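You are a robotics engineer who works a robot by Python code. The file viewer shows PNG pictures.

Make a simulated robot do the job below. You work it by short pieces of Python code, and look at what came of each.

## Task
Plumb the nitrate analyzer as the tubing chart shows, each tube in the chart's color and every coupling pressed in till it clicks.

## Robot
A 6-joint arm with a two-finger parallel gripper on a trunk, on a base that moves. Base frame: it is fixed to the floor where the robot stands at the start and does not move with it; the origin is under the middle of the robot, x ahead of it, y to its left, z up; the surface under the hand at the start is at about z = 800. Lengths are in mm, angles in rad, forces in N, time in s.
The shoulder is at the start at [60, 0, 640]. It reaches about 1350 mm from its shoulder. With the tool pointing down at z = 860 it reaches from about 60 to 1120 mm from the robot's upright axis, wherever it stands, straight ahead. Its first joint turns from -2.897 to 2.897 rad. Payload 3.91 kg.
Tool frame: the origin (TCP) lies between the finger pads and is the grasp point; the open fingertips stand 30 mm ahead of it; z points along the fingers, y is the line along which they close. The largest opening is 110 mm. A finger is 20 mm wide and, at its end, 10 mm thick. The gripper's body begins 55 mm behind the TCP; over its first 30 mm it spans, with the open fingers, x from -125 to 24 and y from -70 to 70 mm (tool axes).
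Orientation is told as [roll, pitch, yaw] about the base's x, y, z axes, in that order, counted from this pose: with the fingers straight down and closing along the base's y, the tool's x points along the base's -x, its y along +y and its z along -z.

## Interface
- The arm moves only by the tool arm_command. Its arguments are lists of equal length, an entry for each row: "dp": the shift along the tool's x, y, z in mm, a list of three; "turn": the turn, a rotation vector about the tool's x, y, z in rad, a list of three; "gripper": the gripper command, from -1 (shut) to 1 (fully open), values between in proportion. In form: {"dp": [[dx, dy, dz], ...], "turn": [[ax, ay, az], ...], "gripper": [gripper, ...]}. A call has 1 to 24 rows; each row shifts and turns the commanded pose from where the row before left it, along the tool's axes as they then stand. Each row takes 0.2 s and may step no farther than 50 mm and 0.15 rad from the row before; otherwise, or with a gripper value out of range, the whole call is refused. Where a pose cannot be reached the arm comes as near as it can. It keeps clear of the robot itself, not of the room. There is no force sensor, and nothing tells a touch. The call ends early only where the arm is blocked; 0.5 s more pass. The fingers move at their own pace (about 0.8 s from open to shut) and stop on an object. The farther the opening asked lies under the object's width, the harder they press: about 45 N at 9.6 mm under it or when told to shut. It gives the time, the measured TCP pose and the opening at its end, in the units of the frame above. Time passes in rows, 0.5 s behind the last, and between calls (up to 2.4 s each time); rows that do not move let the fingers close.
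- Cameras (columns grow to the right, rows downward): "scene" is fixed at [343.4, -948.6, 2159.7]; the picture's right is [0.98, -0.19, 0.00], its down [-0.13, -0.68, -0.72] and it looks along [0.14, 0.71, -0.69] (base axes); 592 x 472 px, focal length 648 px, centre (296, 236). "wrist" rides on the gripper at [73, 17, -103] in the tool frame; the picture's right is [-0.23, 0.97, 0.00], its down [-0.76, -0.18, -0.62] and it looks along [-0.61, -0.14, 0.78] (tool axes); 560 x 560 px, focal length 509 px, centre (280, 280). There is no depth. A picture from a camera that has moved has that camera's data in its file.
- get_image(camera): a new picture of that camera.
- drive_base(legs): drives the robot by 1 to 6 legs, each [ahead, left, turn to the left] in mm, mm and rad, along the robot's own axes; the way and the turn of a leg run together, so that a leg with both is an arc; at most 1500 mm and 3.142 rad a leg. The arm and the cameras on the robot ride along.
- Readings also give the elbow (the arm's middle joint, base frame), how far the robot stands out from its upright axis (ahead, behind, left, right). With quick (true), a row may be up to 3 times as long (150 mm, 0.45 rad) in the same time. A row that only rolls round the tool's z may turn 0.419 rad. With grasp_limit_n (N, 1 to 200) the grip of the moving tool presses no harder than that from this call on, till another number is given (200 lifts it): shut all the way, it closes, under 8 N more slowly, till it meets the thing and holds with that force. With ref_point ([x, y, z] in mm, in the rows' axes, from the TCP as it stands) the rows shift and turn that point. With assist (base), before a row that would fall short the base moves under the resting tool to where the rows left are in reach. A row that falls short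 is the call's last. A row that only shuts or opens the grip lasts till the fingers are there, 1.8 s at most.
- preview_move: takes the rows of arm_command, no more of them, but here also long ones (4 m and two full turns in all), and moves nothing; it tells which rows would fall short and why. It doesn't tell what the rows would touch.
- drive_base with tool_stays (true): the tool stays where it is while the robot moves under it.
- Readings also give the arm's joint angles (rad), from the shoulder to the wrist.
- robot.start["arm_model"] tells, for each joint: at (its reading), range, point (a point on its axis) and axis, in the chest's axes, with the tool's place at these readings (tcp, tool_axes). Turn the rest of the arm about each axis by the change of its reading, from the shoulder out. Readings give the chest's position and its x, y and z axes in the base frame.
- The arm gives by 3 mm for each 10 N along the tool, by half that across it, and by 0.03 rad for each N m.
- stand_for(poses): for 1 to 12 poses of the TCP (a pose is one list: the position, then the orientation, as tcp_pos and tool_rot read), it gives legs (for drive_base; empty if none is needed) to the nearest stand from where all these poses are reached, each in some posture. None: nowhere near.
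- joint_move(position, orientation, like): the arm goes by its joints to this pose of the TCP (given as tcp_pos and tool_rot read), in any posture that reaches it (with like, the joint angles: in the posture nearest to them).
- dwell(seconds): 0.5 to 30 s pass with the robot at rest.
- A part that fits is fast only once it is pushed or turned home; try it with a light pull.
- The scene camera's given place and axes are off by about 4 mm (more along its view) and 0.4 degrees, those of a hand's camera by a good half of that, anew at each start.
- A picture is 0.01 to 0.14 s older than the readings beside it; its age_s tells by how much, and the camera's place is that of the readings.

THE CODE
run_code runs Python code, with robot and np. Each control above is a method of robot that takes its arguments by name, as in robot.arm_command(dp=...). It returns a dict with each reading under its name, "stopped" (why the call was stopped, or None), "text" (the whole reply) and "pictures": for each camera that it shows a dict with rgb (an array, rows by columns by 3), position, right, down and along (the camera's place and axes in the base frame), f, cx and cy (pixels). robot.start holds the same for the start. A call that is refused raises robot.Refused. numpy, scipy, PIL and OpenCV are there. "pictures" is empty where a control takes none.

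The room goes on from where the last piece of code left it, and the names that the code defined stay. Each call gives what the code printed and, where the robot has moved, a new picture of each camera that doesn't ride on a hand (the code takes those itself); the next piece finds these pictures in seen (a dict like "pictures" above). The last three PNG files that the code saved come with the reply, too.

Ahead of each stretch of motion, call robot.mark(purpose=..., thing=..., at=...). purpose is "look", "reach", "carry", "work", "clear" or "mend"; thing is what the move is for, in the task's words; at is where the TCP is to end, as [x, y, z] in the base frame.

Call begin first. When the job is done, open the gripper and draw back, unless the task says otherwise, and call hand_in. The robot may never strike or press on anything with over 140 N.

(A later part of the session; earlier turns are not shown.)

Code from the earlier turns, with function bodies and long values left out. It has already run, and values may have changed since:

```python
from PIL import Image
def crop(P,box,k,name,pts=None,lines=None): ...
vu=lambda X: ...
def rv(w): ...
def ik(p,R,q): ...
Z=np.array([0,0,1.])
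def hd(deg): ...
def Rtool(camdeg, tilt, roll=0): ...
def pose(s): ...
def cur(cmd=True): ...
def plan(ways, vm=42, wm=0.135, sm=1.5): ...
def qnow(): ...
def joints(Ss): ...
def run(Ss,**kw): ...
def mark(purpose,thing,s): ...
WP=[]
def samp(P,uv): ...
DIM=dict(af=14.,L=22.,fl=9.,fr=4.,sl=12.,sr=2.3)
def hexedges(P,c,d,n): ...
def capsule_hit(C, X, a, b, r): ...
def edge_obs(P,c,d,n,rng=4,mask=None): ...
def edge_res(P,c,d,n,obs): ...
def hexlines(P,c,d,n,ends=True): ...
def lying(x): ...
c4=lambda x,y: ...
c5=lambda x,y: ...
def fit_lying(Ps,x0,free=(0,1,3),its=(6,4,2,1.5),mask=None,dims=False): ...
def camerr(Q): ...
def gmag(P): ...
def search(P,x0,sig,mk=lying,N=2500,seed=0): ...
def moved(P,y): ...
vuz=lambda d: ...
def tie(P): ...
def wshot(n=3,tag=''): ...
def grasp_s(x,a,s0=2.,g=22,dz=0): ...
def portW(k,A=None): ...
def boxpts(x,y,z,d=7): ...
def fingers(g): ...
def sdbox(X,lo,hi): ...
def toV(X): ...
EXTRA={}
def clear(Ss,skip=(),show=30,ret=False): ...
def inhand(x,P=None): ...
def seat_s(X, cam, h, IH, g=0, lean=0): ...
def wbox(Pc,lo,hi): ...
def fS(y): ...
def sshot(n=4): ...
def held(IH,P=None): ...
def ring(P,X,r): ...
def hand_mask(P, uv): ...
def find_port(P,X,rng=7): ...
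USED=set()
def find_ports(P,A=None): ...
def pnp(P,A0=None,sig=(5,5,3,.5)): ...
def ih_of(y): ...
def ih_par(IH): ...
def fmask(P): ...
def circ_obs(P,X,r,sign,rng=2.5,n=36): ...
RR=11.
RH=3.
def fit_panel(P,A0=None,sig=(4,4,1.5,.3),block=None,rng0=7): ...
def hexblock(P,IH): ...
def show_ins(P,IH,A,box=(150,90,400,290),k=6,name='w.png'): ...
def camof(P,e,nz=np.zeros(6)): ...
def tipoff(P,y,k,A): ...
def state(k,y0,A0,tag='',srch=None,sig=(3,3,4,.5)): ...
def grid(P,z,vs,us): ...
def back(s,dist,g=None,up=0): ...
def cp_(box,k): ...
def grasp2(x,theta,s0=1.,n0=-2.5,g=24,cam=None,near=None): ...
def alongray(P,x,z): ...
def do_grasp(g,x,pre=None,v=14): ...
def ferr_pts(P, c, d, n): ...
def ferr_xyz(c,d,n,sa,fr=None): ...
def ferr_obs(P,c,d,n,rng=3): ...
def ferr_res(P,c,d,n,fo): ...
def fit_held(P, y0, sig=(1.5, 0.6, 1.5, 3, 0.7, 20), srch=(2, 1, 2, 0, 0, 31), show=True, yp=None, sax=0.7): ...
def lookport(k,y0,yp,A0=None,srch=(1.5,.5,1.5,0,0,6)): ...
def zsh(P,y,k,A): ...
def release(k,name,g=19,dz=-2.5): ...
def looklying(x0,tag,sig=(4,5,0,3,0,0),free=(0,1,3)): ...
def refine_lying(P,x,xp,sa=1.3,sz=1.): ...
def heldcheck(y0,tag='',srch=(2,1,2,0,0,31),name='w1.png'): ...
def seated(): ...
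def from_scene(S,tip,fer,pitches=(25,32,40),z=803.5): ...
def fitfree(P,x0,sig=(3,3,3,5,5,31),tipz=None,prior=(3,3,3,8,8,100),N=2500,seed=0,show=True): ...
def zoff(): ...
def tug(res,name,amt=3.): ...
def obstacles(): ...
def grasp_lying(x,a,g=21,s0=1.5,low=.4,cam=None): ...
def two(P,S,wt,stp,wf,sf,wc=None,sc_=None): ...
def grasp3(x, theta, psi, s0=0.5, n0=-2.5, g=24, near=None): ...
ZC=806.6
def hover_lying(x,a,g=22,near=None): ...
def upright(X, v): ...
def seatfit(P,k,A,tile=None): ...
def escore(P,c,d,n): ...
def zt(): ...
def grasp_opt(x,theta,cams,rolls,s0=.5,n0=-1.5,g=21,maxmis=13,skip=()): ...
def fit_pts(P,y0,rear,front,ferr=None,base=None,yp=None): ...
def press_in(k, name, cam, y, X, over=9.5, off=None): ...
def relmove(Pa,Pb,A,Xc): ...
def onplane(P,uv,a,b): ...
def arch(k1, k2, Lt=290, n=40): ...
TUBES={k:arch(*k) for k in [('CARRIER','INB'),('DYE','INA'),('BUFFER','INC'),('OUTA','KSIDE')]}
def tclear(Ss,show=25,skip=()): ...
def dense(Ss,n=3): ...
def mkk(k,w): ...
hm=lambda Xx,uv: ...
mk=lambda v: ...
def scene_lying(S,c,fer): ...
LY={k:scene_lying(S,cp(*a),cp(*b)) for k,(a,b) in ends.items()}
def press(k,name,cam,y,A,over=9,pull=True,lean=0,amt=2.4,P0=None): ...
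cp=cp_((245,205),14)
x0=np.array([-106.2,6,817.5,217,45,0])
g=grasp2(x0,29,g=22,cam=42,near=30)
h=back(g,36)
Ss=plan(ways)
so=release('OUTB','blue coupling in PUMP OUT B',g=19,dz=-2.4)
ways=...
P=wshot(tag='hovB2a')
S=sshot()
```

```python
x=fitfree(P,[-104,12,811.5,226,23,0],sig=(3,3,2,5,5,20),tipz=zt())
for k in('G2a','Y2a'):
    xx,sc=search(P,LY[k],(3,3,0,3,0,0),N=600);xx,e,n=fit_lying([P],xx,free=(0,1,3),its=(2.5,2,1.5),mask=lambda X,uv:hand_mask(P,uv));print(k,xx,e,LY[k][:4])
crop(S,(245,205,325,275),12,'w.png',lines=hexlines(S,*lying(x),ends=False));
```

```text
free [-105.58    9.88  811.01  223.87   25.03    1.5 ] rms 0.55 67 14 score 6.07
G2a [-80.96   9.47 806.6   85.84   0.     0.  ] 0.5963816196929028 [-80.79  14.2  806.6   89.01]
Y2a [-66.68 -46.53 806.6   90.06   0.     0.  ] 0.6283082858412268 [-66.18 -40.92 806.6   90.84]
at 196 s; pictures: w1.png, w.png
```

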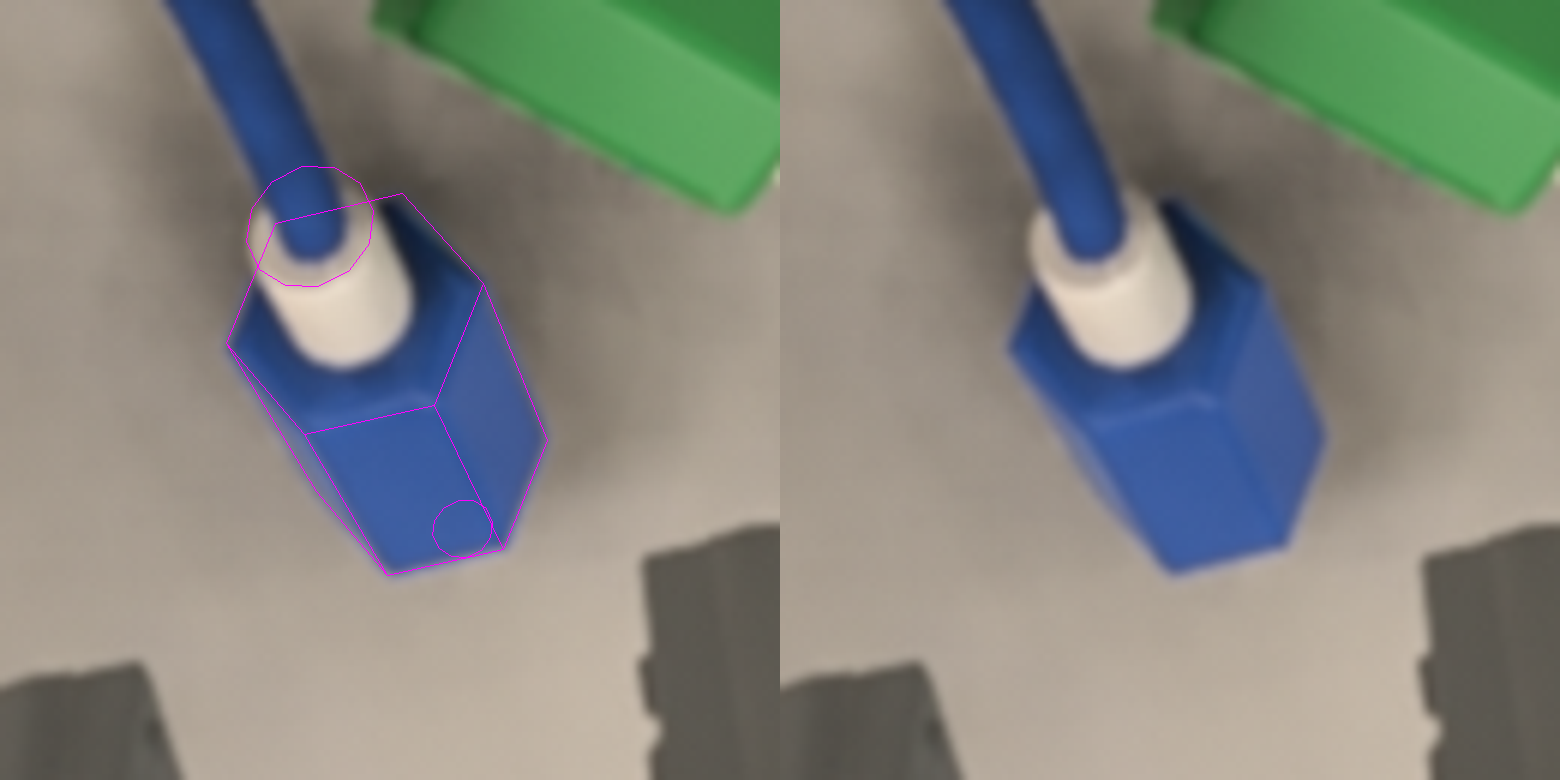

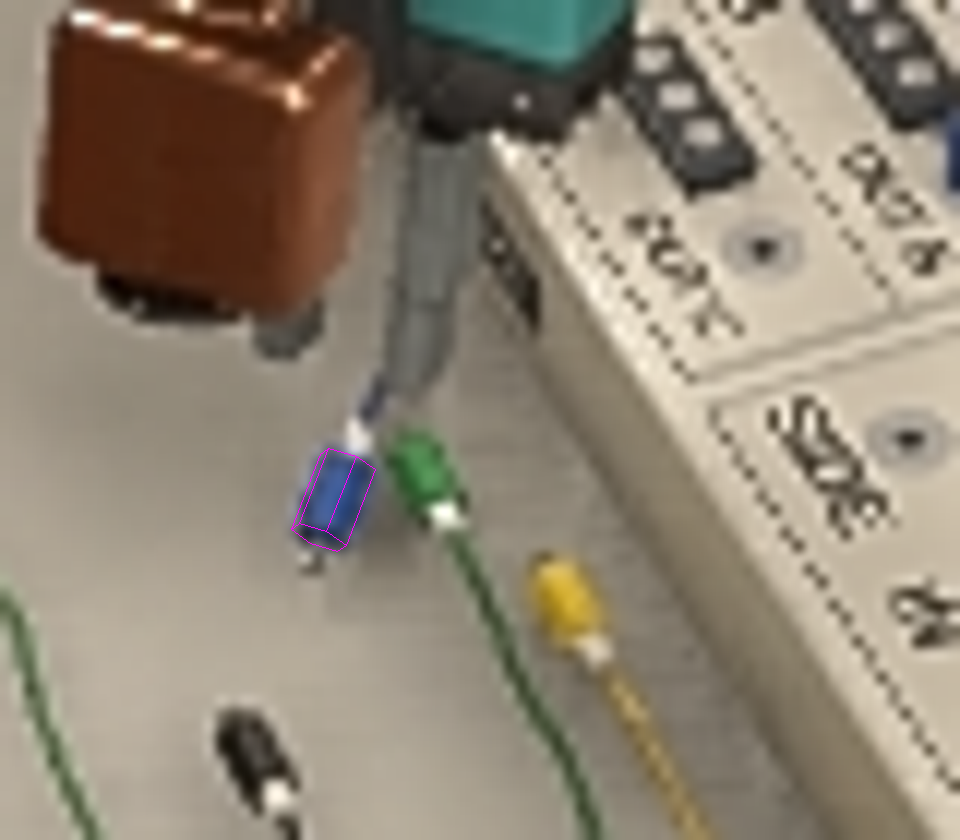

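```python
LY['G2a'][:4]=[-81,10.5,ZC,86];LY['Y2a'][:4]=[-66.7,-45.5,ZC,90]
EXTRA['G2a']=([-89,-10,800],[-73,31,813.5]);EXTRA['Y2a']=([-74.5,-66,800],[-59,-25,813.5])
for th in(28,31):
    for psi in(-60,-45,-30,-15,0,15,30,45,60):
        g=grasp3(x,th,psi,g=21);q=ik(*pose(g),qnow());print(th,psi,np.round(g,1),np.round(q,2),clear([g],show=14,ret=True))
```

```text
28 -60 [-107.    11.5  809.7   80.1   19.    51.7   21. ] [-0.65  0.45  1.58  0.17  2.04  2.01] [(-30.5, 'palm', 'analyzer', 0), (-17.9, 'cam', 'analyzer', 0), (-15.7, 'fing', 'analyzer', 0), (-12.2, 'copper', 'analyzer', 0), (-9.4, 'fing', 'table', 0), (-6.4, 'fing', 'G2a', 0), (-5.5, 'cam', 'INC', 0), (-3.2, 'palm', 'blk0', 0), (-2.4, 'mot', 'analyzer', 0), (-1.8, 'flange', 'analyzer', 0), (-1.2, 'flange', 'blk0', 0), (0.8, 'wrist', 'INB', 0), (2.2, 'flange', 'OUTB', 0), (8.7, 'wrist', 'OUTB', 0), (9.7, 'palm', 'table', 0), (10.9, 'wrist', 'blk1', 0), (12.3, 'flange', 'blk1', 0), (13.9, 'wrist', 'INA', 0)]
28 -45 [-106.6   11.4  809.2   66.8   28.6   39.8   21. ] [-0.67  0.42  1.6   0.11  1.95  2.23] [(-30.4, 'palm', 'analyzer', 0), (-16.0, 'cam', 'analyzer', 0), (-11.4, 'fing', 'analyzer', 0), (-8.6, 'fing', 'table', 0), (-6.3, 'fing', 'G2a', 0), (-5.4, 'cam', 'INC', 0), (-2.7, 'palm', 'blk0', 0), (2.4, 'flange', 'blk0', 0), (9.4, 'flange', 'analyzer', 0), (9.4, 'wrist', 'INB', 0), (12.4, 'cam', 'blk0', 0), (13.0, 'mot', 'analyzer', 0)]
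28 -30 [-106.1   11.1  808.8   57.6   33.7   26.9   21. ] [-0.69  0.39  1.62  0.04  1.87  2.45] [(-26.3, 'palm', 'analyzer', 0), (-12.2, 'cam', 'analyzer', 0), (-6.6, 'cam', 'INC', 0), (-6.4, 'fing', 'table', 0), (-5.6, 'fing', 'analyzer', 0), (-5.2, 'fing', 'G2a', 0), (-3.3, 'palm', 'blk0', 0), (9.0, 'cam', 'blk0', 0), (12.5, 'flange', 'blk0', 0)]
28 -15 [-105.6   10.7  808.6   50.3   36.2   13.6   21. ] [-0.72  0.36  1.63 -0.05  1.81  2.69] [(-12.6, 'palm', 'analyzer', 0), (-6.7, 'cam', 'analyzer', 0), (-6.7, 'fing', 'G2a', 0), (-6.3, 'cam', 'INC', 0), (-2.9, 'fing', 'table', 0), (-2.1, 'palm', 'blk0', 0), (1.9, 'fing', 'analyzer', 0), (8.1, 'cam', 'blk0', 0)]
28 0 [-105.1   10.3  808.5   43.9   37.    -0.    21. ] [-0.76  0.35  1.65 -0.14  1.77  2.92] [(-6.2, 'fing', 'G2a', 0), (-4.8, 'cam', 'INC', 0), (-3.2, 'cam', 'analyzer', 0), (1.0, 'palm', 'analyzer', 0), (1.5, 'fing', 'table', 0), (6.0, 'cam', 'blk0', 0), (7.1, 'palm', 'blk0', 0), (9.3, 'fing', 'analyzer', 0)]
28 15 [-104.7    9.8  808.6   37.4   36.2  -13.6   21. ] [-0.79  0.34  1.66 -0.25  1.76  3.17] [(-4.8, 'cam', 'INC', 0), (-3.6, 'fing', 'G2a', 0), (-2.9, 'fing', 'table', 0), (-0.9, 'cam', 'analyzer', 0), (1.9, 'cam', 'blk0', 0), (7.2, 'palm', 'analyzer', 0)]
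28 30 [-104.4    9.3  808.8   30.1   33.7  -26.9   21. ] [-0.83  0.35  1.68 -0.35  1.77  3.41] [(-6.4, 'fing', 'table', 0), (-5.8, 'cam', 'INC', 0), (-0.3, 'fing', 'G2a', 0), (2.4, 'cam', 'analyzer', 0), (5.9, 'cam', 'blk0', 0), (13.6, 'palm', 'analyzer', 0)]
28 45 [-104.1    8.8  809.2   20.9   28.6  -39.8   21. ] [-0.86  0.36  1.68 -0.44  1.81  3.65] [(-8.6, 'fing', 'table', 0), (-5.7, 'cam', 'INC', 0), (2.5, 'fing', 'G2a', 0), (6.5, 'cam', 'analyzer', 0), (9.6, 'cam', 'blk0', 0), (12.8, 'flange', 'analyzer', 0)]
28 60 [-104.     8.4  809.7    7.6   19.   -51.7   21. ] [-0.88  0.39  1.69 -0.53  1.86  3.89] [(-9.4, 'fing', 'table', 0), (-5.0, 'cam', 'INC', 0), (1.3, 'fing', 'G2a', 0), (4.0, 'flange', 'analyzer', 0), (9.7, 'palm', 'table', 0), (11.0, 'cam', 'analyzer', 0), (12.1, 'cam', 'blk0', 0), (12.2, 'wrist', 'DYE', 0), (12.9, 'palm', 'analyzer', 0)]
31 -60 [-107.    11.5  809.7   80.1   16.    51.7   21. ] [-0.64  0.45  1.59  0.21  2.01  2.02] [(-30.4, 'palm', 'analyzer', 0), (-15.6, 'fing', 'analyzer', 0), (-14.3, 'copper', 'analyzer', 0), (-14.2, 'cam', 'analyzer', 0), (-9.1, 'fing', 'table', 0), (-6.4, 'cam', 'INC', 0), (-6.1, 'fing', 'G2a', 0), (-2.2, 'palm', 'blk0', 0), (-2.1, 'mot', 'analyzer', 0), (0.6, 'flange', 'analyzer', 0), (1.2, 'flange', 'blk0', 0), (2.6, 'flange', 'OUTB', 0), (6.9, 'wrist', 'OUTB', 0), (10.4, 'wrist', 'INB', 0), (10.6, 'cam', 'blk0', 0), (11.3, 'palm', 'table', 0), (11.4, 'wrist', 'blk1', 0)]
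31 -45 [-106.6   11.4  809.2   66.8   25.6   39.8   21. ] [-0.65  0.41  1.61  0.15  1.92  2.23] [(-29.7, 'palm', 'analyzer', 0), (-11.4, 'fing', 'analyzer', 0), (-10.9, 'cam', 'analyzer', 0), (-8.3, 'fing', 'table', 0), (-6.0, 'fing', 'G2a', 0), (-5.8, 'cam', 'INC', 0), (-3.9, 'palm', 'blk0', 0), (5.7, 'flange', 'blk0', 0), (6.3, 'cam', 'blk0', 0), (12.2, 'copper', 'analyzer', 0), (13.1, 'flange', 'analyzer', 0)]
31 -30 [-106.1   11.1  808.8   57.6   30.7   26.9   21. ] [-0.68  0.37  1.63  0.07  1.83  2.45] [(-23.3, 'palm', 'analyzer', 0), (-6.0, 'cam', 'analyzer', 0), (-6.0, 'fing', 'table', 0), (-5.7, 'fing', 'G2a', 0), (-4.9, 'cam', 'INC', 0), (-4.0, 'palm', 'blk0', 0), (-3.1, 'fing', 'analyzer', 0), (6.3, 'cam', 'blk0', 0)]
31 -15 [-105.6   10.7  808.6   50.3   33.2   13.6   21. ] [-0.71  0.35  1.65 -0.03  1.77  2.68] [(-9.2, 'palm', 'analyzer', 0), (-6.1, 'fing', 'G2a', 0), (-4.0, 'cam', 'INC', 0), (-2.5, 'fing', 'table', 0), (0.2, 'cam', 'analyzer', 0), (0.9, 'palm', 'blk0', 0), (3.4, 'fing', 'analyzer', 0), (6.3, 'cam', 'blk0', 0)]
31 0 [-105.1   10.3  808.5   43.9   34.    -0.    21. ] [-0.75  0.33  1.67 -0.13  1.73  2.92] [(-6.0, 'fing', 'G2a', 0), (-5.2, 'cam', 'INC', 0), (1.9, 'fing', 'table', 0), (4.1, 'cam', 'blk0', 0), (4.2, 'cam', 'analyzer', 0), (4.6, 'palm', 'analyzer', 0), (11.6, 'palm', 'blk0', 0), (12.6, 'fing', 'analyzer', 0)]
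31 15 [-104.7    9.8  808.6   37.4   33.2  -13.6   21. ] [-0.79  0.32  1.68 -0.25  1.71  3.16] [(-6.2, 'cam', 'INC', 0), (-3.8, 'fing', 'G2a', 0), (-2.5, 'fing', 'table', 0), (6.3, 'cam', 'analyzer', 0), (6.8, 'cam', 'blk0', 0), (11.3, 'palm', 'analyzer', 0)]
31 30 [-104.4    9.3  808.8   30.1   30.7  -26.9   21. ] [-0.83  0.33  1.69 -0.36  1.72  3.41] [(-6.6, 'cam', 'INC', 0), (-6.0, 'fing', 'table', 0), (-0.2, 'fing', 'G2a', 0), (8.9, 'cam', 'analyzer', 0), (11.8, 'cam', 'blk0', 0)]
31 45 [-104.1    8.8  809.2   20.9   25.6  -39.8   21. ] [-0.87  0.35  1.7  -0.46  1.76  3.65] [(-8.3, 'fing', 'table', 0), (-4.8, 'cam', 'INC', 0), (2.7, 'fing', 'G2a', 0), (11.8, 'cam', 'analyzer', 0)]
31 60 [-104.     8.4  809.7    7.6   16.   -51.7   21. ] [-0.89  0.37  1.7  -0.56  1.83  3.89] [(-9.1, 'fing', 'table', 0), (-4.9, 'cam', 'INC', 0), (2.3, 'fing', 'G2a', 0), (10.9, 'flange', 'analyzer', 0), (11.3, 'palm', 'table', 0)]
at 196 s; pictures: none, as the robot has not moved
```

```python
def hexdist(s,x):
    p,R=pose(s);F=p+fingers(s[6])@R.T;c,d,n=lying(x);r=F-c;ax=r@d;rad=np.linalg.norm(r-ax[:,None]*d,axis=1)
    return round(float(np.min(np.hypot(np.clip(rad-6.8,0,None),np.clip(np.abs(ax)-10.4,0,None))+np.minimum(np.maximum(rad-6.8,np.abs(ax)-10.4),0))),1)
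for th in(41,43,45,47,49):
    for cam in(44,):
        g=grasp2(x,th,s0=1.5,n0=-2,g=19,cam=cam);q=ik(*pose(g),qnow());print(th,np.round(g,1),np.round(q,2),clear([g],show=14,ret=True),hexdist(g,LY['G2a']));tclear([g])
print(RH,RR);print(fingers(19).min(0),fingers(19).max(0))
```

```text
41 [-105.9    9.5  808.6   44.    24.     0.    19. ] [-0.74  0.26  1.72 -0.1   1.56  2.91] [(-4.0, 'fing', 'G2a', 0), (0.7, 'cam', 'INC', 0), (3.5, 'fing', 'table', 0)] -2.8
tubes: [(3.0, 'cam', 'BUFFER', 0), (24.3, 'wrist', 'BUFFER', 0)]
43 [-105.9    9.5  808.6   44.    22.     0.    19. ] [-0.74  0.25  1.74 -0.09  1.53  2.91] [(-3.6, 'fing', 'G2a', 0), (3.8, 'fing', 'table', 0), (5.7, 'cam', 'INC', 0)] -2.5
tubes: [(3.4, 'cam', 'BUFFER', 0)]
45 [-105.9    9.5  808.6   44.    20.     0.    19. ] [-0.74  0.23  1.75 -0.09  1.5   2.9 ] [(-3.4, 'fing', 'G2a', 0), (4.1, 'fing', 'table', 0), (10.8, 'cam', 'INC', 0)] -2.2
tubes: [(2.8, 'cam', 'BUFFER', 0)]
47 [-105.9    9.5  808.6   44.    18.     0.    19. ] [-0.73  0.22  1.76 -0.08  1.46  2.9 ] [(-3.4, 'fing', 'G2a', 0), (4.5, 'fing', 'table', 0)] -1.8
tubes: [(4.1, 'cam', 'BUFFER', 0)]
49 [-105.9    9.5  808.6   44.    16.     0.    19. ] [-0.73  0.21  1.77 -0.07  1.43  2.9 ] [(-3.5, 'fing', 'G2a', 0), (4.8, 'fing', 'table', 0)] -1.8
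tubes: [(6.8, 'cam', 'BUFFER', 0)]
3.0 11.0
[-10.  -24.5 -55. ] [10.  24.5 30. ]
at 196 s; pictures: none, as the robot has not moved
```

```python
g=grasp2(x,43.5,s0=1.2,n0=-1.3,g=19,cam=44.5);e44=np.array([np.cos(np.radians(44)),np.sin(np.radians(44))]);g[:2]+=.8*np.array([-e44[1],e44[0]]);print(g,hexdist(g,LY['G2a']))
p1=g.copy();p1[:2]-=3*e44;p1[2]+=14;p2=g.copy();p2[:2]-=3*e44;p2[2]+=2
mark('reach','blue tube, free coupling',g)
Ss=plan([np.r_[p1,18],np.r_[p2,10],np.r_[g,6]],sm=1.0)
run(Ss)
P=wshot(tag='atB2a');x=fitfree(P,x,sig=(1,1,1,2,2,3),tipz=zt(),prior=(2,2,1,5,5,50));print(ih_par(inhand(x)));Image.fromarray(P['rgb']).save('w.png')
```

```text
[-106.52   10.08  809.32   44.5    21.47    0.     19.  ] -2.1
t 196.9 rows 5 meas [-107.02   11.56  811.55   44.25   21.31    0.16] err [-0.5   1.48  2.23 -0.25 -0.15  0.16] width 19.4 q [-0.74  0.24  1.74 -0.09  1.52  2.9 ]
free [-104.81   10.21  809.94  224.41   25.15    0.6 ] rms 0.44 57 16 score 6.46
[ 0.99  1.11 28.94 43.38  0.    0.63]
at 197 s; pictures: scene, w1.png, w.png
```

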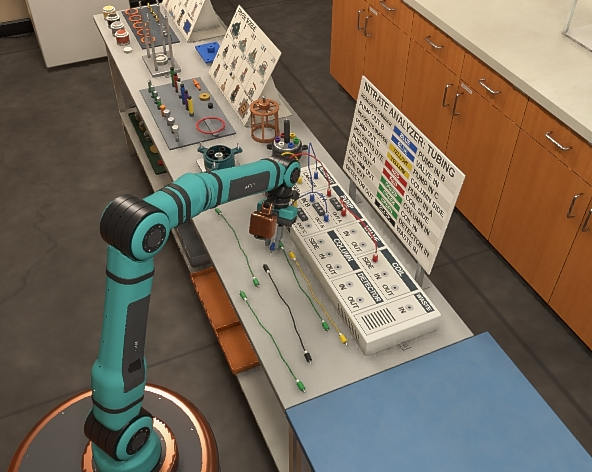

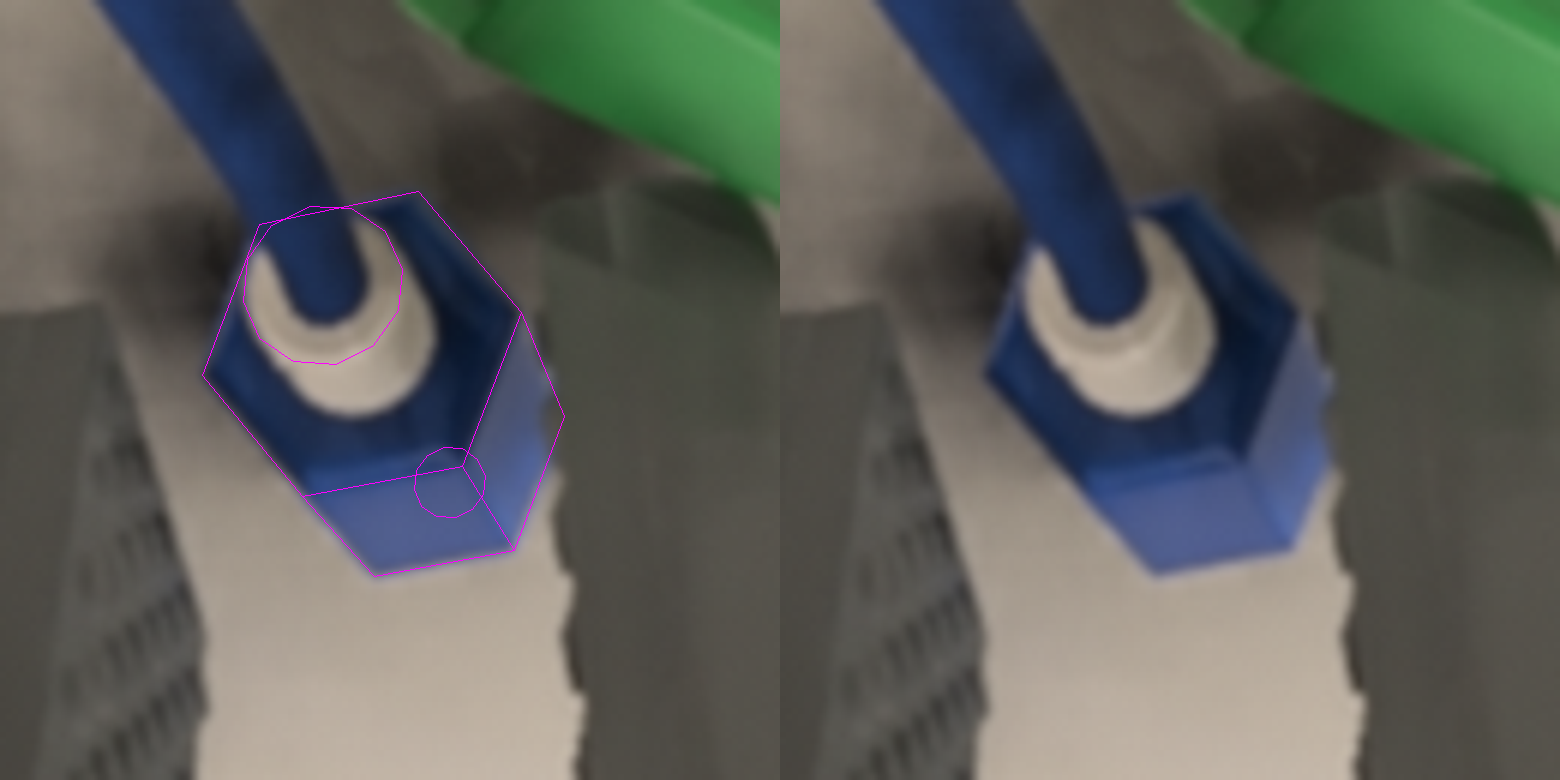

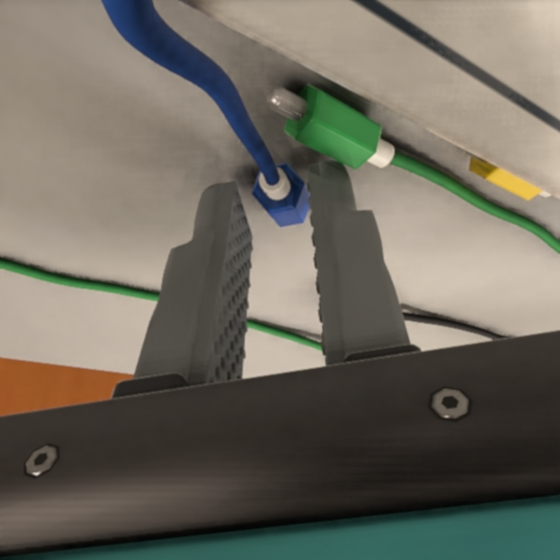

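```python
gc=cur();gc[:2]+=1.0*np.array([e44[1],-e44[0]]);gc[6]=0
run(np.array([gc,gc]),grasp_limit_n=9)
y0=ih_par(inhand(x));print(y0)
P,y=heldcheck(y0,'heldB2a',name='h.png')
```

```text
t 198.1 rows 2 meas [-107.04   10.1   810.65   44.27   21.31   -0.32] err [-1.22  0.74  1.33 -0.23 -0.15 -0.32] width 14.2 q [-0.74  0.24  1.74 -0.1   1.52  2.91]
[ 1.    0.11 28.94 43.38  0.    0.63]
held [-0.06 -0.55 28.64 42.74 -0.16  0.36] rms 0.39 51 17
at 198 s; pictures: scene, h.png
```

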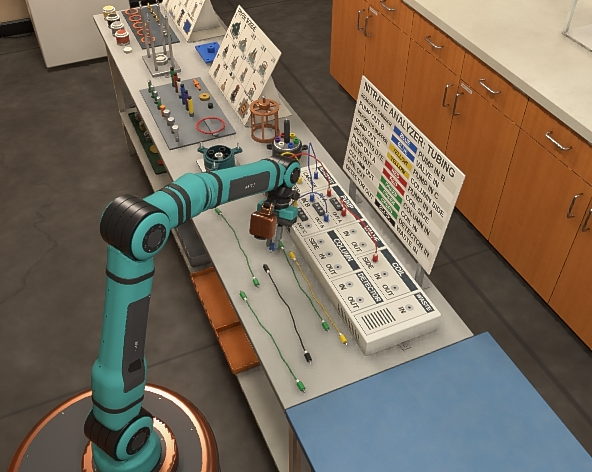

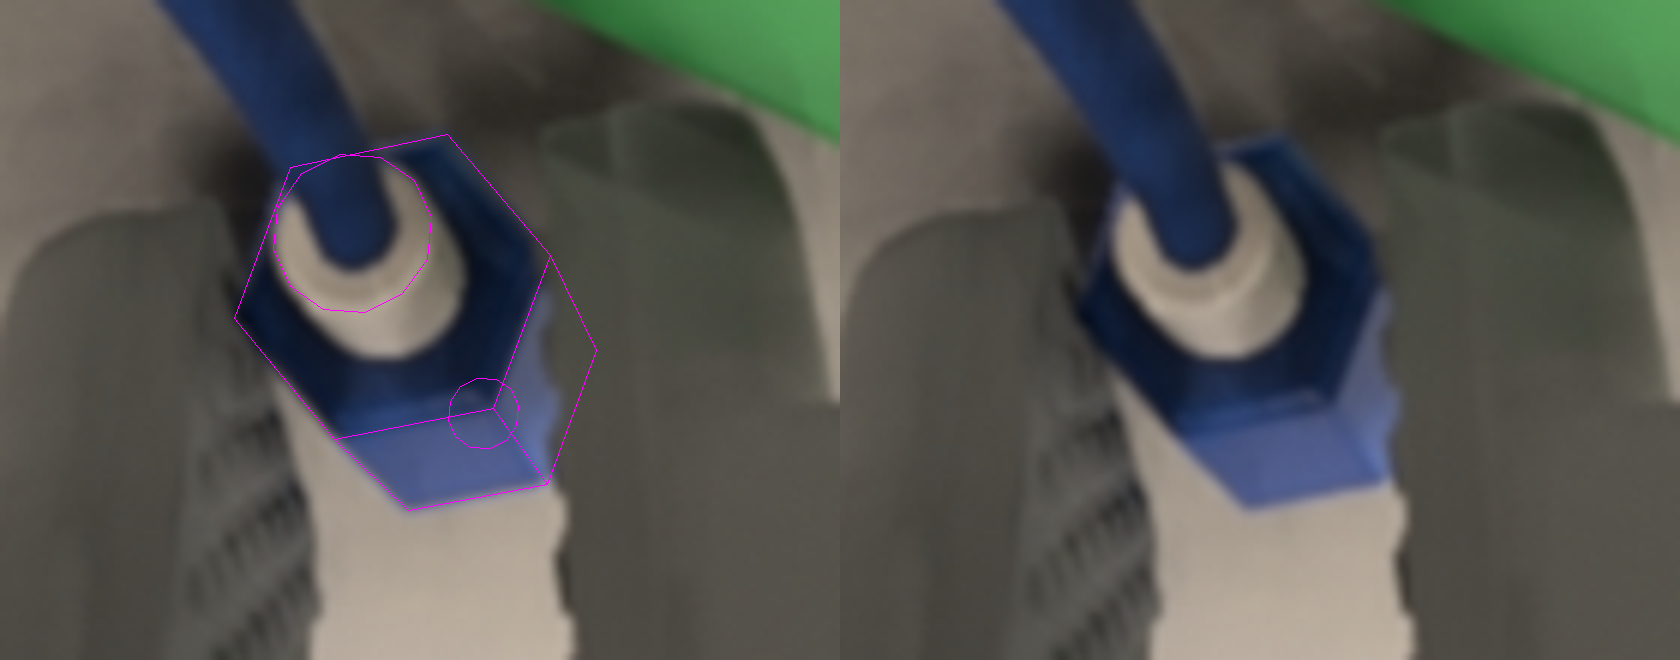

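```python
def tip_s(X,cam,tilt,ht,IH,g=0):
    c,d,n=IH;R=Rtool(cam,tilt);p=X+Z*ht-R@(c+d*(DIM['L']/2+DIM['sl']));t=p+30*R[:,2]
    return np.array([*vu(t),t[2],cam,tilt,0,g])
yH=y;IH=ih_of(y);X=portW('VIN');hv=tip_s(X,35,-35.5,6.5,IH)
c=cur()
ways=[[c[0]-2,c[1]-6,c[2]+35,44,15,0,0,28],[-78,-42,905,42,-8,0,0],[10,-90,930,38,-28,0,0],[hv[0]-14,hv[1]-6,hv[2]+16,35,-35,0,0,34],np.r_[hv,18]]
Ss=plan(ways);print(len(Ss),np.abs(joints(Ss)).max(0));clear(dense(Ss)[3:]);tclear(dense(Ss)[3:]);clear([tip_s(X,35,-35.5,-3,IH)])
mark('carry','blue tube to VALVE IN',hv)
run(Ss)
P,y,A=lookport('VIN',yH,yH)
```

```text
13 [0.73 0.23 1.81 0.38 1.51 2.9 ]
clear: [(7.5, 'fing', 'G2a', 0), (16.6, 'copper', 'analyzer', 35), (19.9, 'fing', 'analyzer', 35), (20.0, 'fing', 'table', 0), (28.2, 'cam', 'INC', 0), (29.8, 'fing', 'Y2a', 0)]
tubes: [(2.5, 'palm', 'OUTA', 34), (4.6, 'cam', 'BUFFER', 0), (24.5, 'fing', 'OUTA', 35)]
clear: [(7.1, 'copper', 'analyzer', 0), (10.4, 'fing', 'analyzer', 0)]
t 201.3 rows 13 meas [116.2  -73.69 886.91  34.89 -35.92   0.28] err [-0.98 -0.55  0.25 -0.11 -0.42  0.28] width 14.2 q [-0.41  0.17  1.74  0.39  0.69  2.48]
held [-0.11 -0.58 28.88 43.01 -0.15  0.29] rms 0.39 53 15
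panel [  4.86   0.66 860.82  -0.37] holes ['VOUT'] rings {'OUTC': (10, 11.03), 'VIN': (6, 11.12), 'VOUT': (36, 11.13)}
tip, shoulder [0.66 0.47 6.46] [ 1.74  1.2  16.38]
at 201 s; pictures: scene, w.png, w1.png
```

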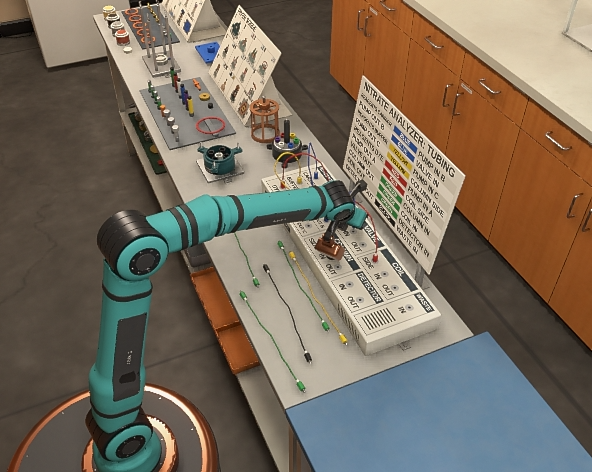

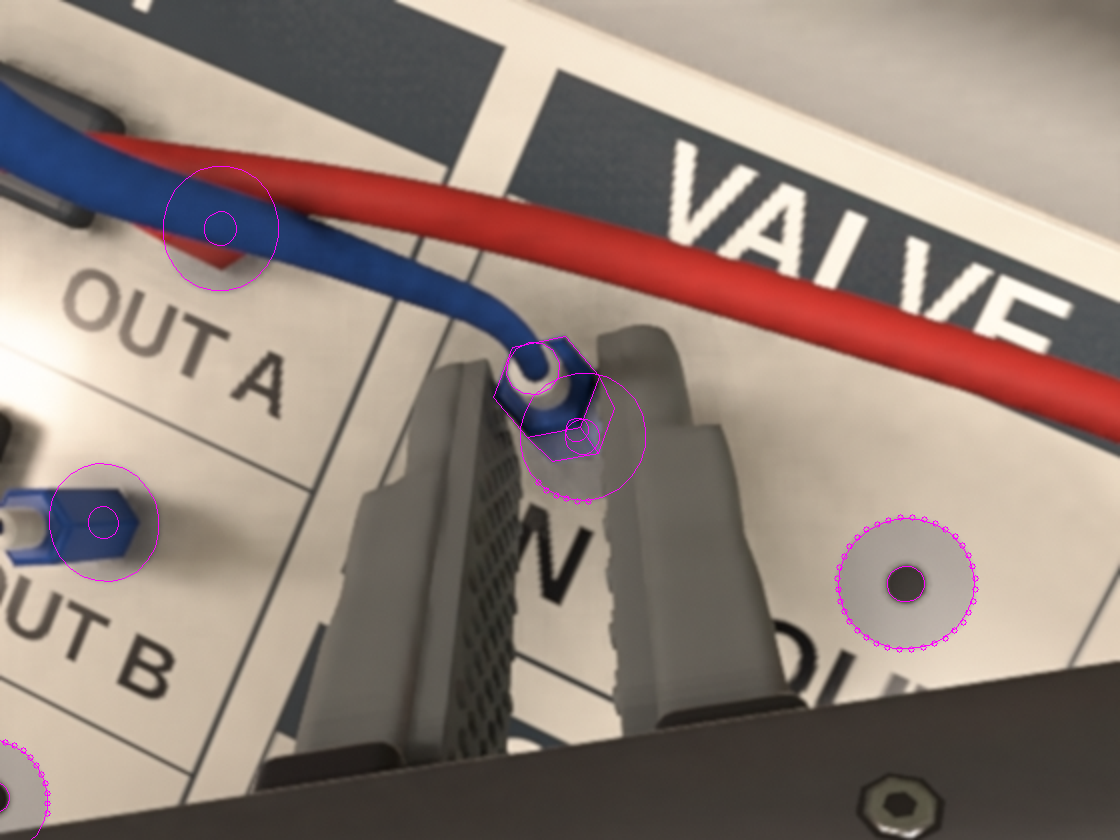

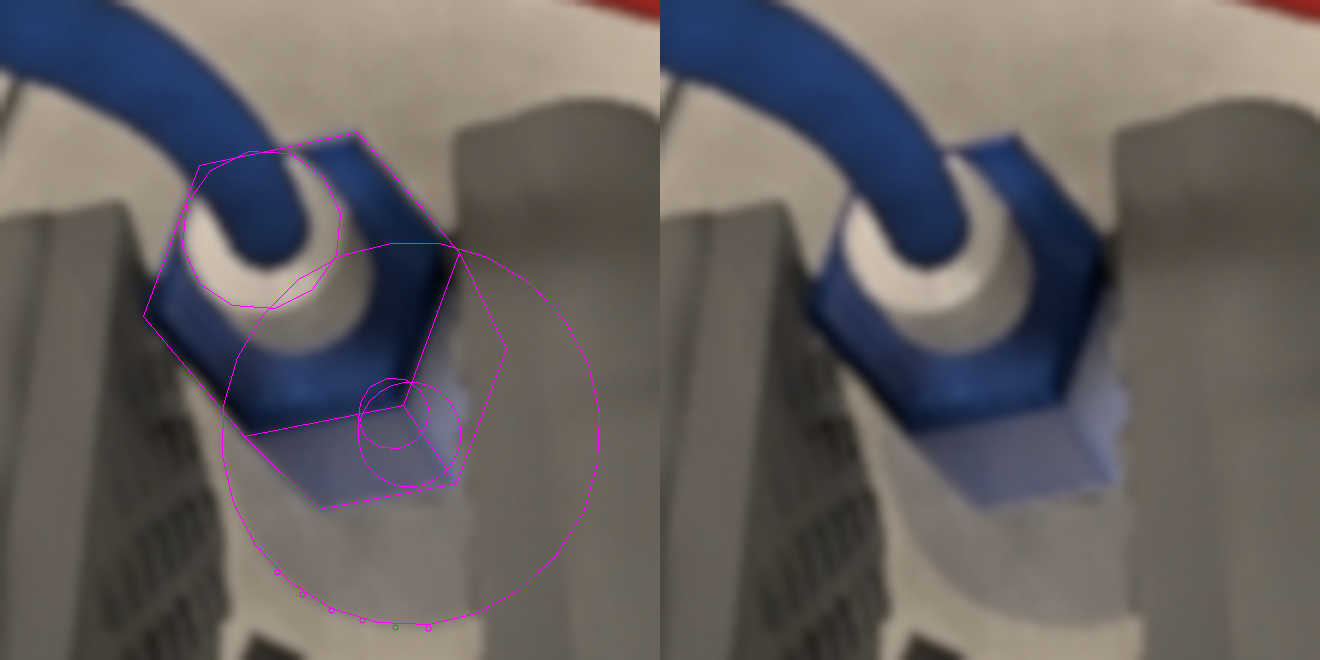

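```python
def swivel_IH(IH,th_new,piv=-3.5):
    c,d,n=IH;th=np.degrees(np.arctan2(-d[0],d[2]));pv=c+d*piv;R=rv(np.array([0,1.,0])*np.radians(th-th_new))
    return (pv+R@(c-pv),R@d,R@n)
IH=ih_of(y);X=portW('VIN',A);X[2]=861.2;IH2=swivel_IH(IH,29.5);print(ih_par(IH2))
s1=tip_s(X,35,-35.5,2.5,IH);s2=tip_s(X,35,-35.5,-3.3,IH);s3=tip_s(X-.6*hd(35),35,-29.5,-3.6,IH2);print(s1,s2,s3)
mark('carry','blue coupling into VALVE IN',s3)
run(plan([np.r_[s1,6],np.r_[s2,5],np.r_[s3,2.5]],sm=1,wm=.04))
y2=ih_par(IH2)
P,y,A2=lookport('VIN',y2,y2,A,srch=(1.5,.5,1.5,4,0,6))
```

```text
[ 0.56 -0.58 29.36 29.5   0.    0.29]
[116.53 -73.61 883.07  35.   -35.5    0.     0.  ] [116.53 -73.61 877.27  35.   -35.5    0.     0.  ] [113.11 -76.   877.17  35.   -29.5    0.     0.  ]
t 202.7 rows 6 meas [110.75 -76.74 877.64  35.03 -30.08   0.2 ] err [-2.36 -0.74  0.47  0.03 -0.58  0.2 ] width 14.2 q [-0.42  0.18  1.71  0.3   0.78  2.56]
held [ 1.65 -0.59 30.12 27.52  0.05  1.61] rms 0.31 41 11
panel [  6.04   1.45 861.2   -0.45] holes [] rings {'OUTC': (8, 11.0), 'VIN': (7, 10.93), 'VOUT': (22, 11.1)}
tip, shoulder [ 0.13  0.12 -3.71] [-0.16 -0.07  6.29]
at 203 s; pictures: scene, w.png, w1.png
```

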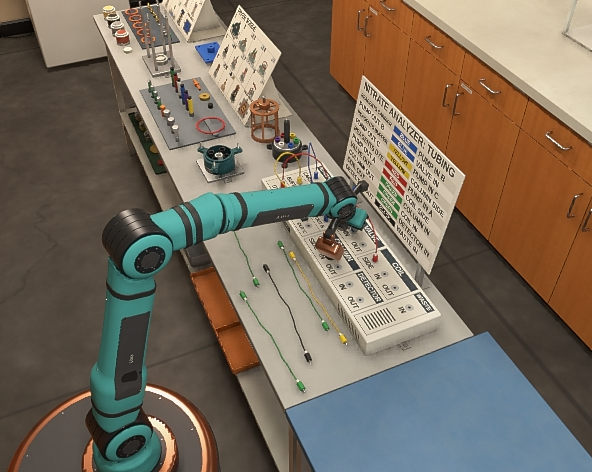

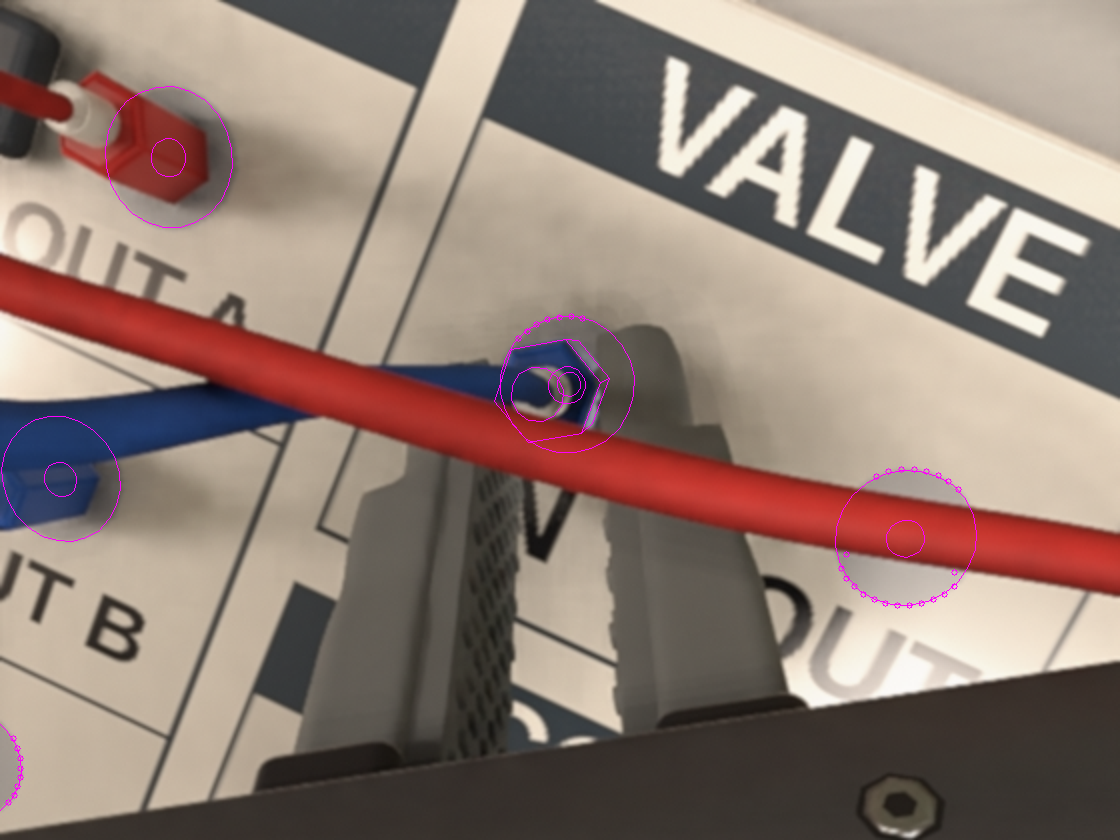

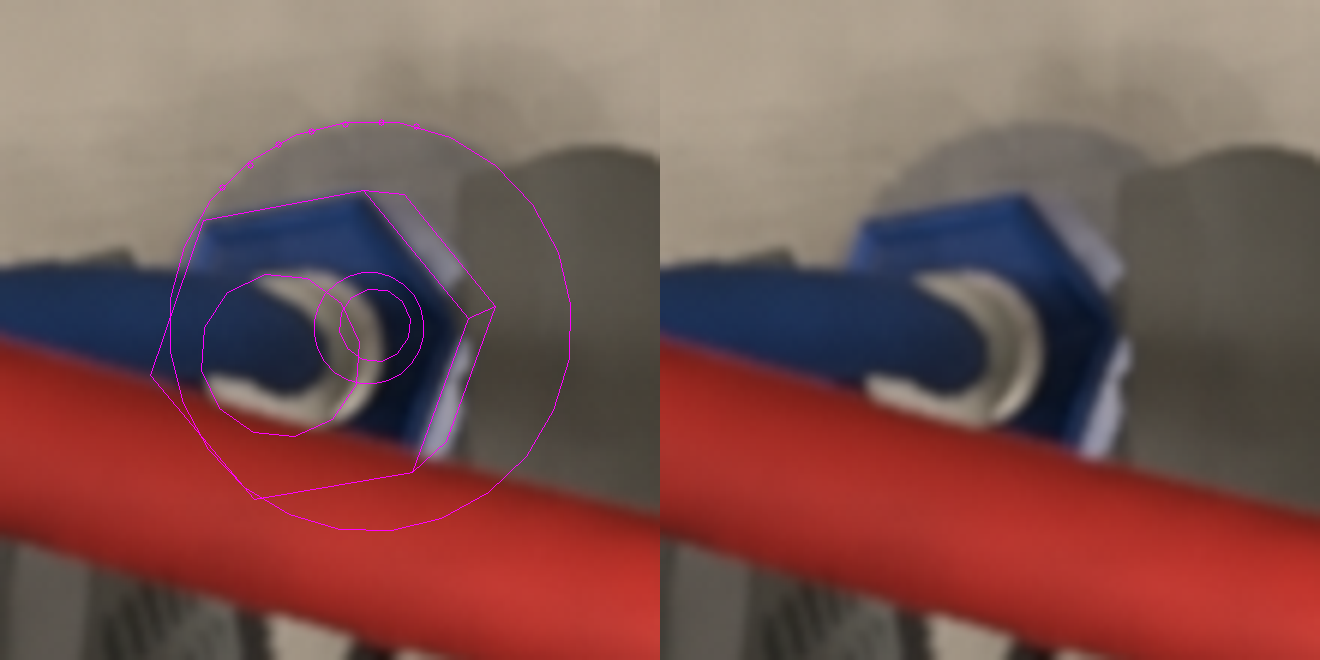

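```python
tug.__defaults__=(2.4,)
Am=.5*(A+A2);y3=y.copy();y3[3]=28.2;y3[0]=1.5
X=portW('VIN',Am);X[2]=861.2;s4=seat_s(X,35,6.2,ih_of(y3));print(s4,cur())
mark('work','press blue coupling home in VALVE IN',seat_s(X,35,0,ih_of(y3)))
run(np.array([s4,s4]),grasp_limit_n=200)
res=press_in('VIN','blue coupling in VALVE IN',35,y3,X,over=9.5,off=.7)
```

```text
[113.12 -75.99 877.2   35.   -28.2    0.     0.  ] [113.11 -76.   877.17  35.   -29.5    0.     0.  ]
t 203.3 rows 2 meas [110.36 -76.62 878.89  34.98 -28.71  -0.1 ] err [-2.76 -0.63  1.69 -0.02 -0.51 -0.1 ] width 13.5 q [-0.42  0.19  1.7   0.27  0.81  2.59]
t 204.4 rows 5 meas [111.37 -76.89 871.05  35.09 -29.34   0.  ] err [-1.75 -0.9   9.25  0.09 -1.14  0.  ] width 13.5 q [-0.42  0.19  1.71  0.28  0.78  2.57]
held [ 1.7  -0.54 30.03 27.15  0.38  2.63] rms 0.29 45 16
panel [  5.94   1.3  852.4   -0.37] holes [] rings {'VIN': (8, 10.99), 'VOUT': (17, 11.01)}
PRESSED shoulder by reading -0.9 by picture [ -0.02  -0.18 -10.23] [-0.21 -0.23 -0.23] side shift [0.47 0.22]
t 205.4 rows 3 meas [110.16 -76.92 870.99  35.03 -28.3    0.2 ] err [-2.96 -0.93 -1.76  0.03 -0.1   0.2 ] width 13.5 q [-0.42  0.2   1.7   0.27  0.81  2.58]
PULLED: hand held down by 2.6, moved [ 0.06  0.02 -0.04 -0.37  0.82 -0.07]
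at 205 s; pictures: scene, w.png
```

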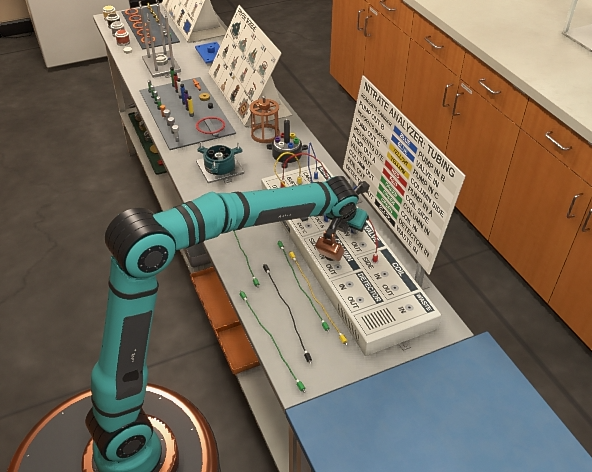

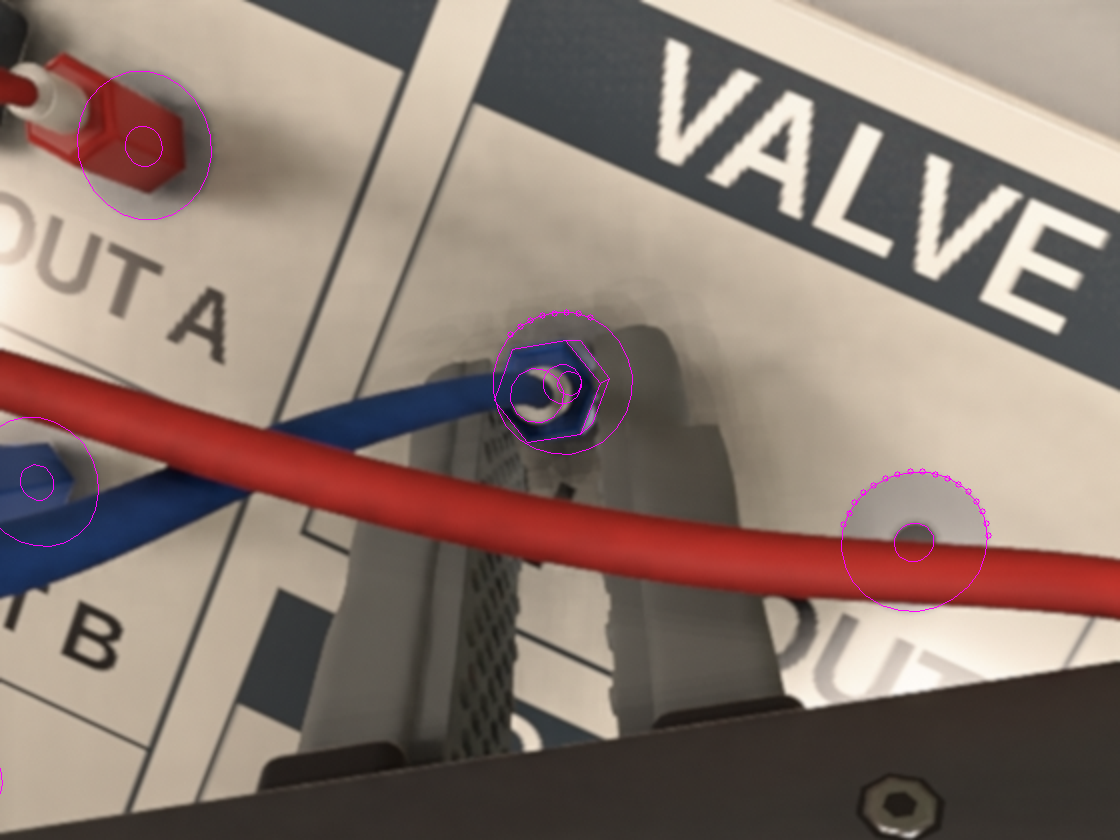

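```python
EXTRA.pop('Y2a');EXTRA.pop('G2a');USED.add('VIN');seated();TUBES[('OUTB','VIN')]=arch('OUTB','VIN')
for k in('G2b','Kb','G2a','Ka'): EXTRA[k]=([LY[k][0]-7.5,LY[k][1]-20,800],[LY[k][0]+7.5,LY[k][1]+20,813.5])
x=LY['Y2b']
for a in(32,35,38,42):
    for cam in(88,96):
        g=grasp_lying(x,a,g=19,cam=cam);print(a,cam,np.round(g,1),clear([g],show=14,ret=True))
for th in(52,55,57):
    IH=ih_of([1,-.45,29,th,0,0])
    for cam in(36,45,55):
        s_=seat_s(portW('OUTC'),cam,0,IH);print(th,cam,np.round(ik(*pose(s_),qnow()),2),clear([s_],show=14,ret=True))
# front edge of the analyzer as seen in the wrist picture above the free blue end
Pq=[p for p in WP if p['tag']=='hovB2a'][0];Image.fromarray(Pq['rgb']).resize((1120,1120),Image.BICUBIC).save('w.png')
```

```text
32 88 [ -69.6 -377.5  805.6   88.    32.     0.    19. ] [(-0.7, 'fing', 'table', 0), (4.0, 'palm', 'analyzer', 0), (4.1, 'fing', 'analyzer', 0), (8.3, 'cam', 'analyzer', 0)]
32 96 [ -69.6 -377.5  805.6   96.    32.     0.    19. ] [(-0.7, 'fing', 'table', 0), (4.0, 'palm', 'analyzer', 0), (6.1, 'fing', 'analyzer', 0)]
35 88 [ -69.6 -377.5  806.    88.    35.     0.    19. ] [(-0.7, 'fing', 'table', 0), (0.9, 'palm', 'analyzer', 0), (1.6, 'cam', 'analyzer', 0), (3.9, 'fing', 'analyzer', 0)]
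35 96 [ -69.6 -377.5  806.    96.    35.     0.    19. ] [(-0.7, 'fing', 'table', 0), (0.9, 'palm', 'analyzer', 0), (6.2, 'fing', 'analyzer', 0)]
38 88 [ -69.6 -377.5  806.4   88.    38.     0.    19. ] [(-4.5, 'cam', 'analyzer', 0), (-2.4, 'palm', 'analyzer', 0), (-0.7, 'fing', 'table', 0), (3.8, 'fing', 'analyzer', 0)]
38 96 [ -69.6 -377.5  806.4   96.    38.     0.    19. ] [(-2.4, 'palm', 'analyzer', 0), (-0.7, 'fing', 'table', 0), (6.4, 'fing', 'analyzer', 0), (13.2, 'cam', 'analyzer', 0)]
42 88 [ -69.6 -377.5  806.9   88.    42.     0.    19. ] [(-9.4, 'cam', 'analyzer', 0), (-7.0, 'palm', 'analyzer', 0), (-0.8, 'fing', 'table', 0), (3.6, 'fing', 'analyzer', 0), (13.1, 'fing', 'G2b', 0)]
42 96 [ -69.6 -377.5  806.9   96.    42.     0.    19. ] [(-7.0, 'palm', 'analyzer', 0), (-0.8, 'fing', 'table', 0), (6.5, 'fing', 'analyzer', 0), (13.4, 'cam', 'analyzer', 0)]
52 36 [-0.54 -0.01  2.07  0.91  0.31  2.06] [(1.1, 'fing', 'analyzer', 0), (9.5, 'fing', 'blk0', 0)]
52 45 [-0.49  0.01  2.05  1.06  0.46  1.8 ] [(1.1, 'fing', 'analyzer', 0), (10.6, 'fing', 'blk0', 0)]
52 55 [-0.45  0.04  2.02  1.1   0.64  1.63] [(-3.9, 'copper', 'analyzer', 0), (1.1, 'fing', 'analyzer', 0), (12.2, 'fing', 'blk0', 0)]
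55 36 [-0.54 -0.01  2.1   1.14  0.28  1.83] [(0.8, 'fing', 'analyzer', 0), (9.6, 'fing', 'blk0', 0), (11.4, 'copper', 'table', 0)]
55 45 [-0.49  0.01  2.08  1.21  0.45  1.65] [(0.8, 'fing', 'analyzer', 0), (10.7, 'fing', 'blk0', 0), (11.4, 'copper', 'table', 0)]
55 55 [-0.44  0.04  2.04  1.21  0.64  1.52] [(-4.8, 'copper', 'analyzer', 0), (0.8, 'fing', 'analyzer', 0), (11.4, 'copper', 'table', 0), (12.4, 'fing', 'blk0', 0)]
57 36 [-0.54 -0.02  2.11  1.31  0.28  1.67] [(0.6, 'fing', 'analyzer', 0), (6.7, 'copper', 'table', 0), (9.8, 'fing', 'blk0', 0), (12.2, 'copper', 'Ka', 0)]
57 45 [-0.48  0.01  2.09  1.32  0.45  1.54] [(0.6, 'fing', 'analyzer', 0), (6.7, 'copper', 'table', 0), (10.9, 'fing', 'blk0', 0), (13.5, 'copper', 'analyzer', 0)]
57 55 [-0.43  0.04  2.05  1.29  0.64  1.45] [(-5.5, 'copper', 'analyzer', 0), (0.6, 'fing', 'analyzer', 0), (6.7, 'copper', 'table', 0), (12.5, 'fing', 'blk0', 0)]
at 205 s; pictures: w.png
```

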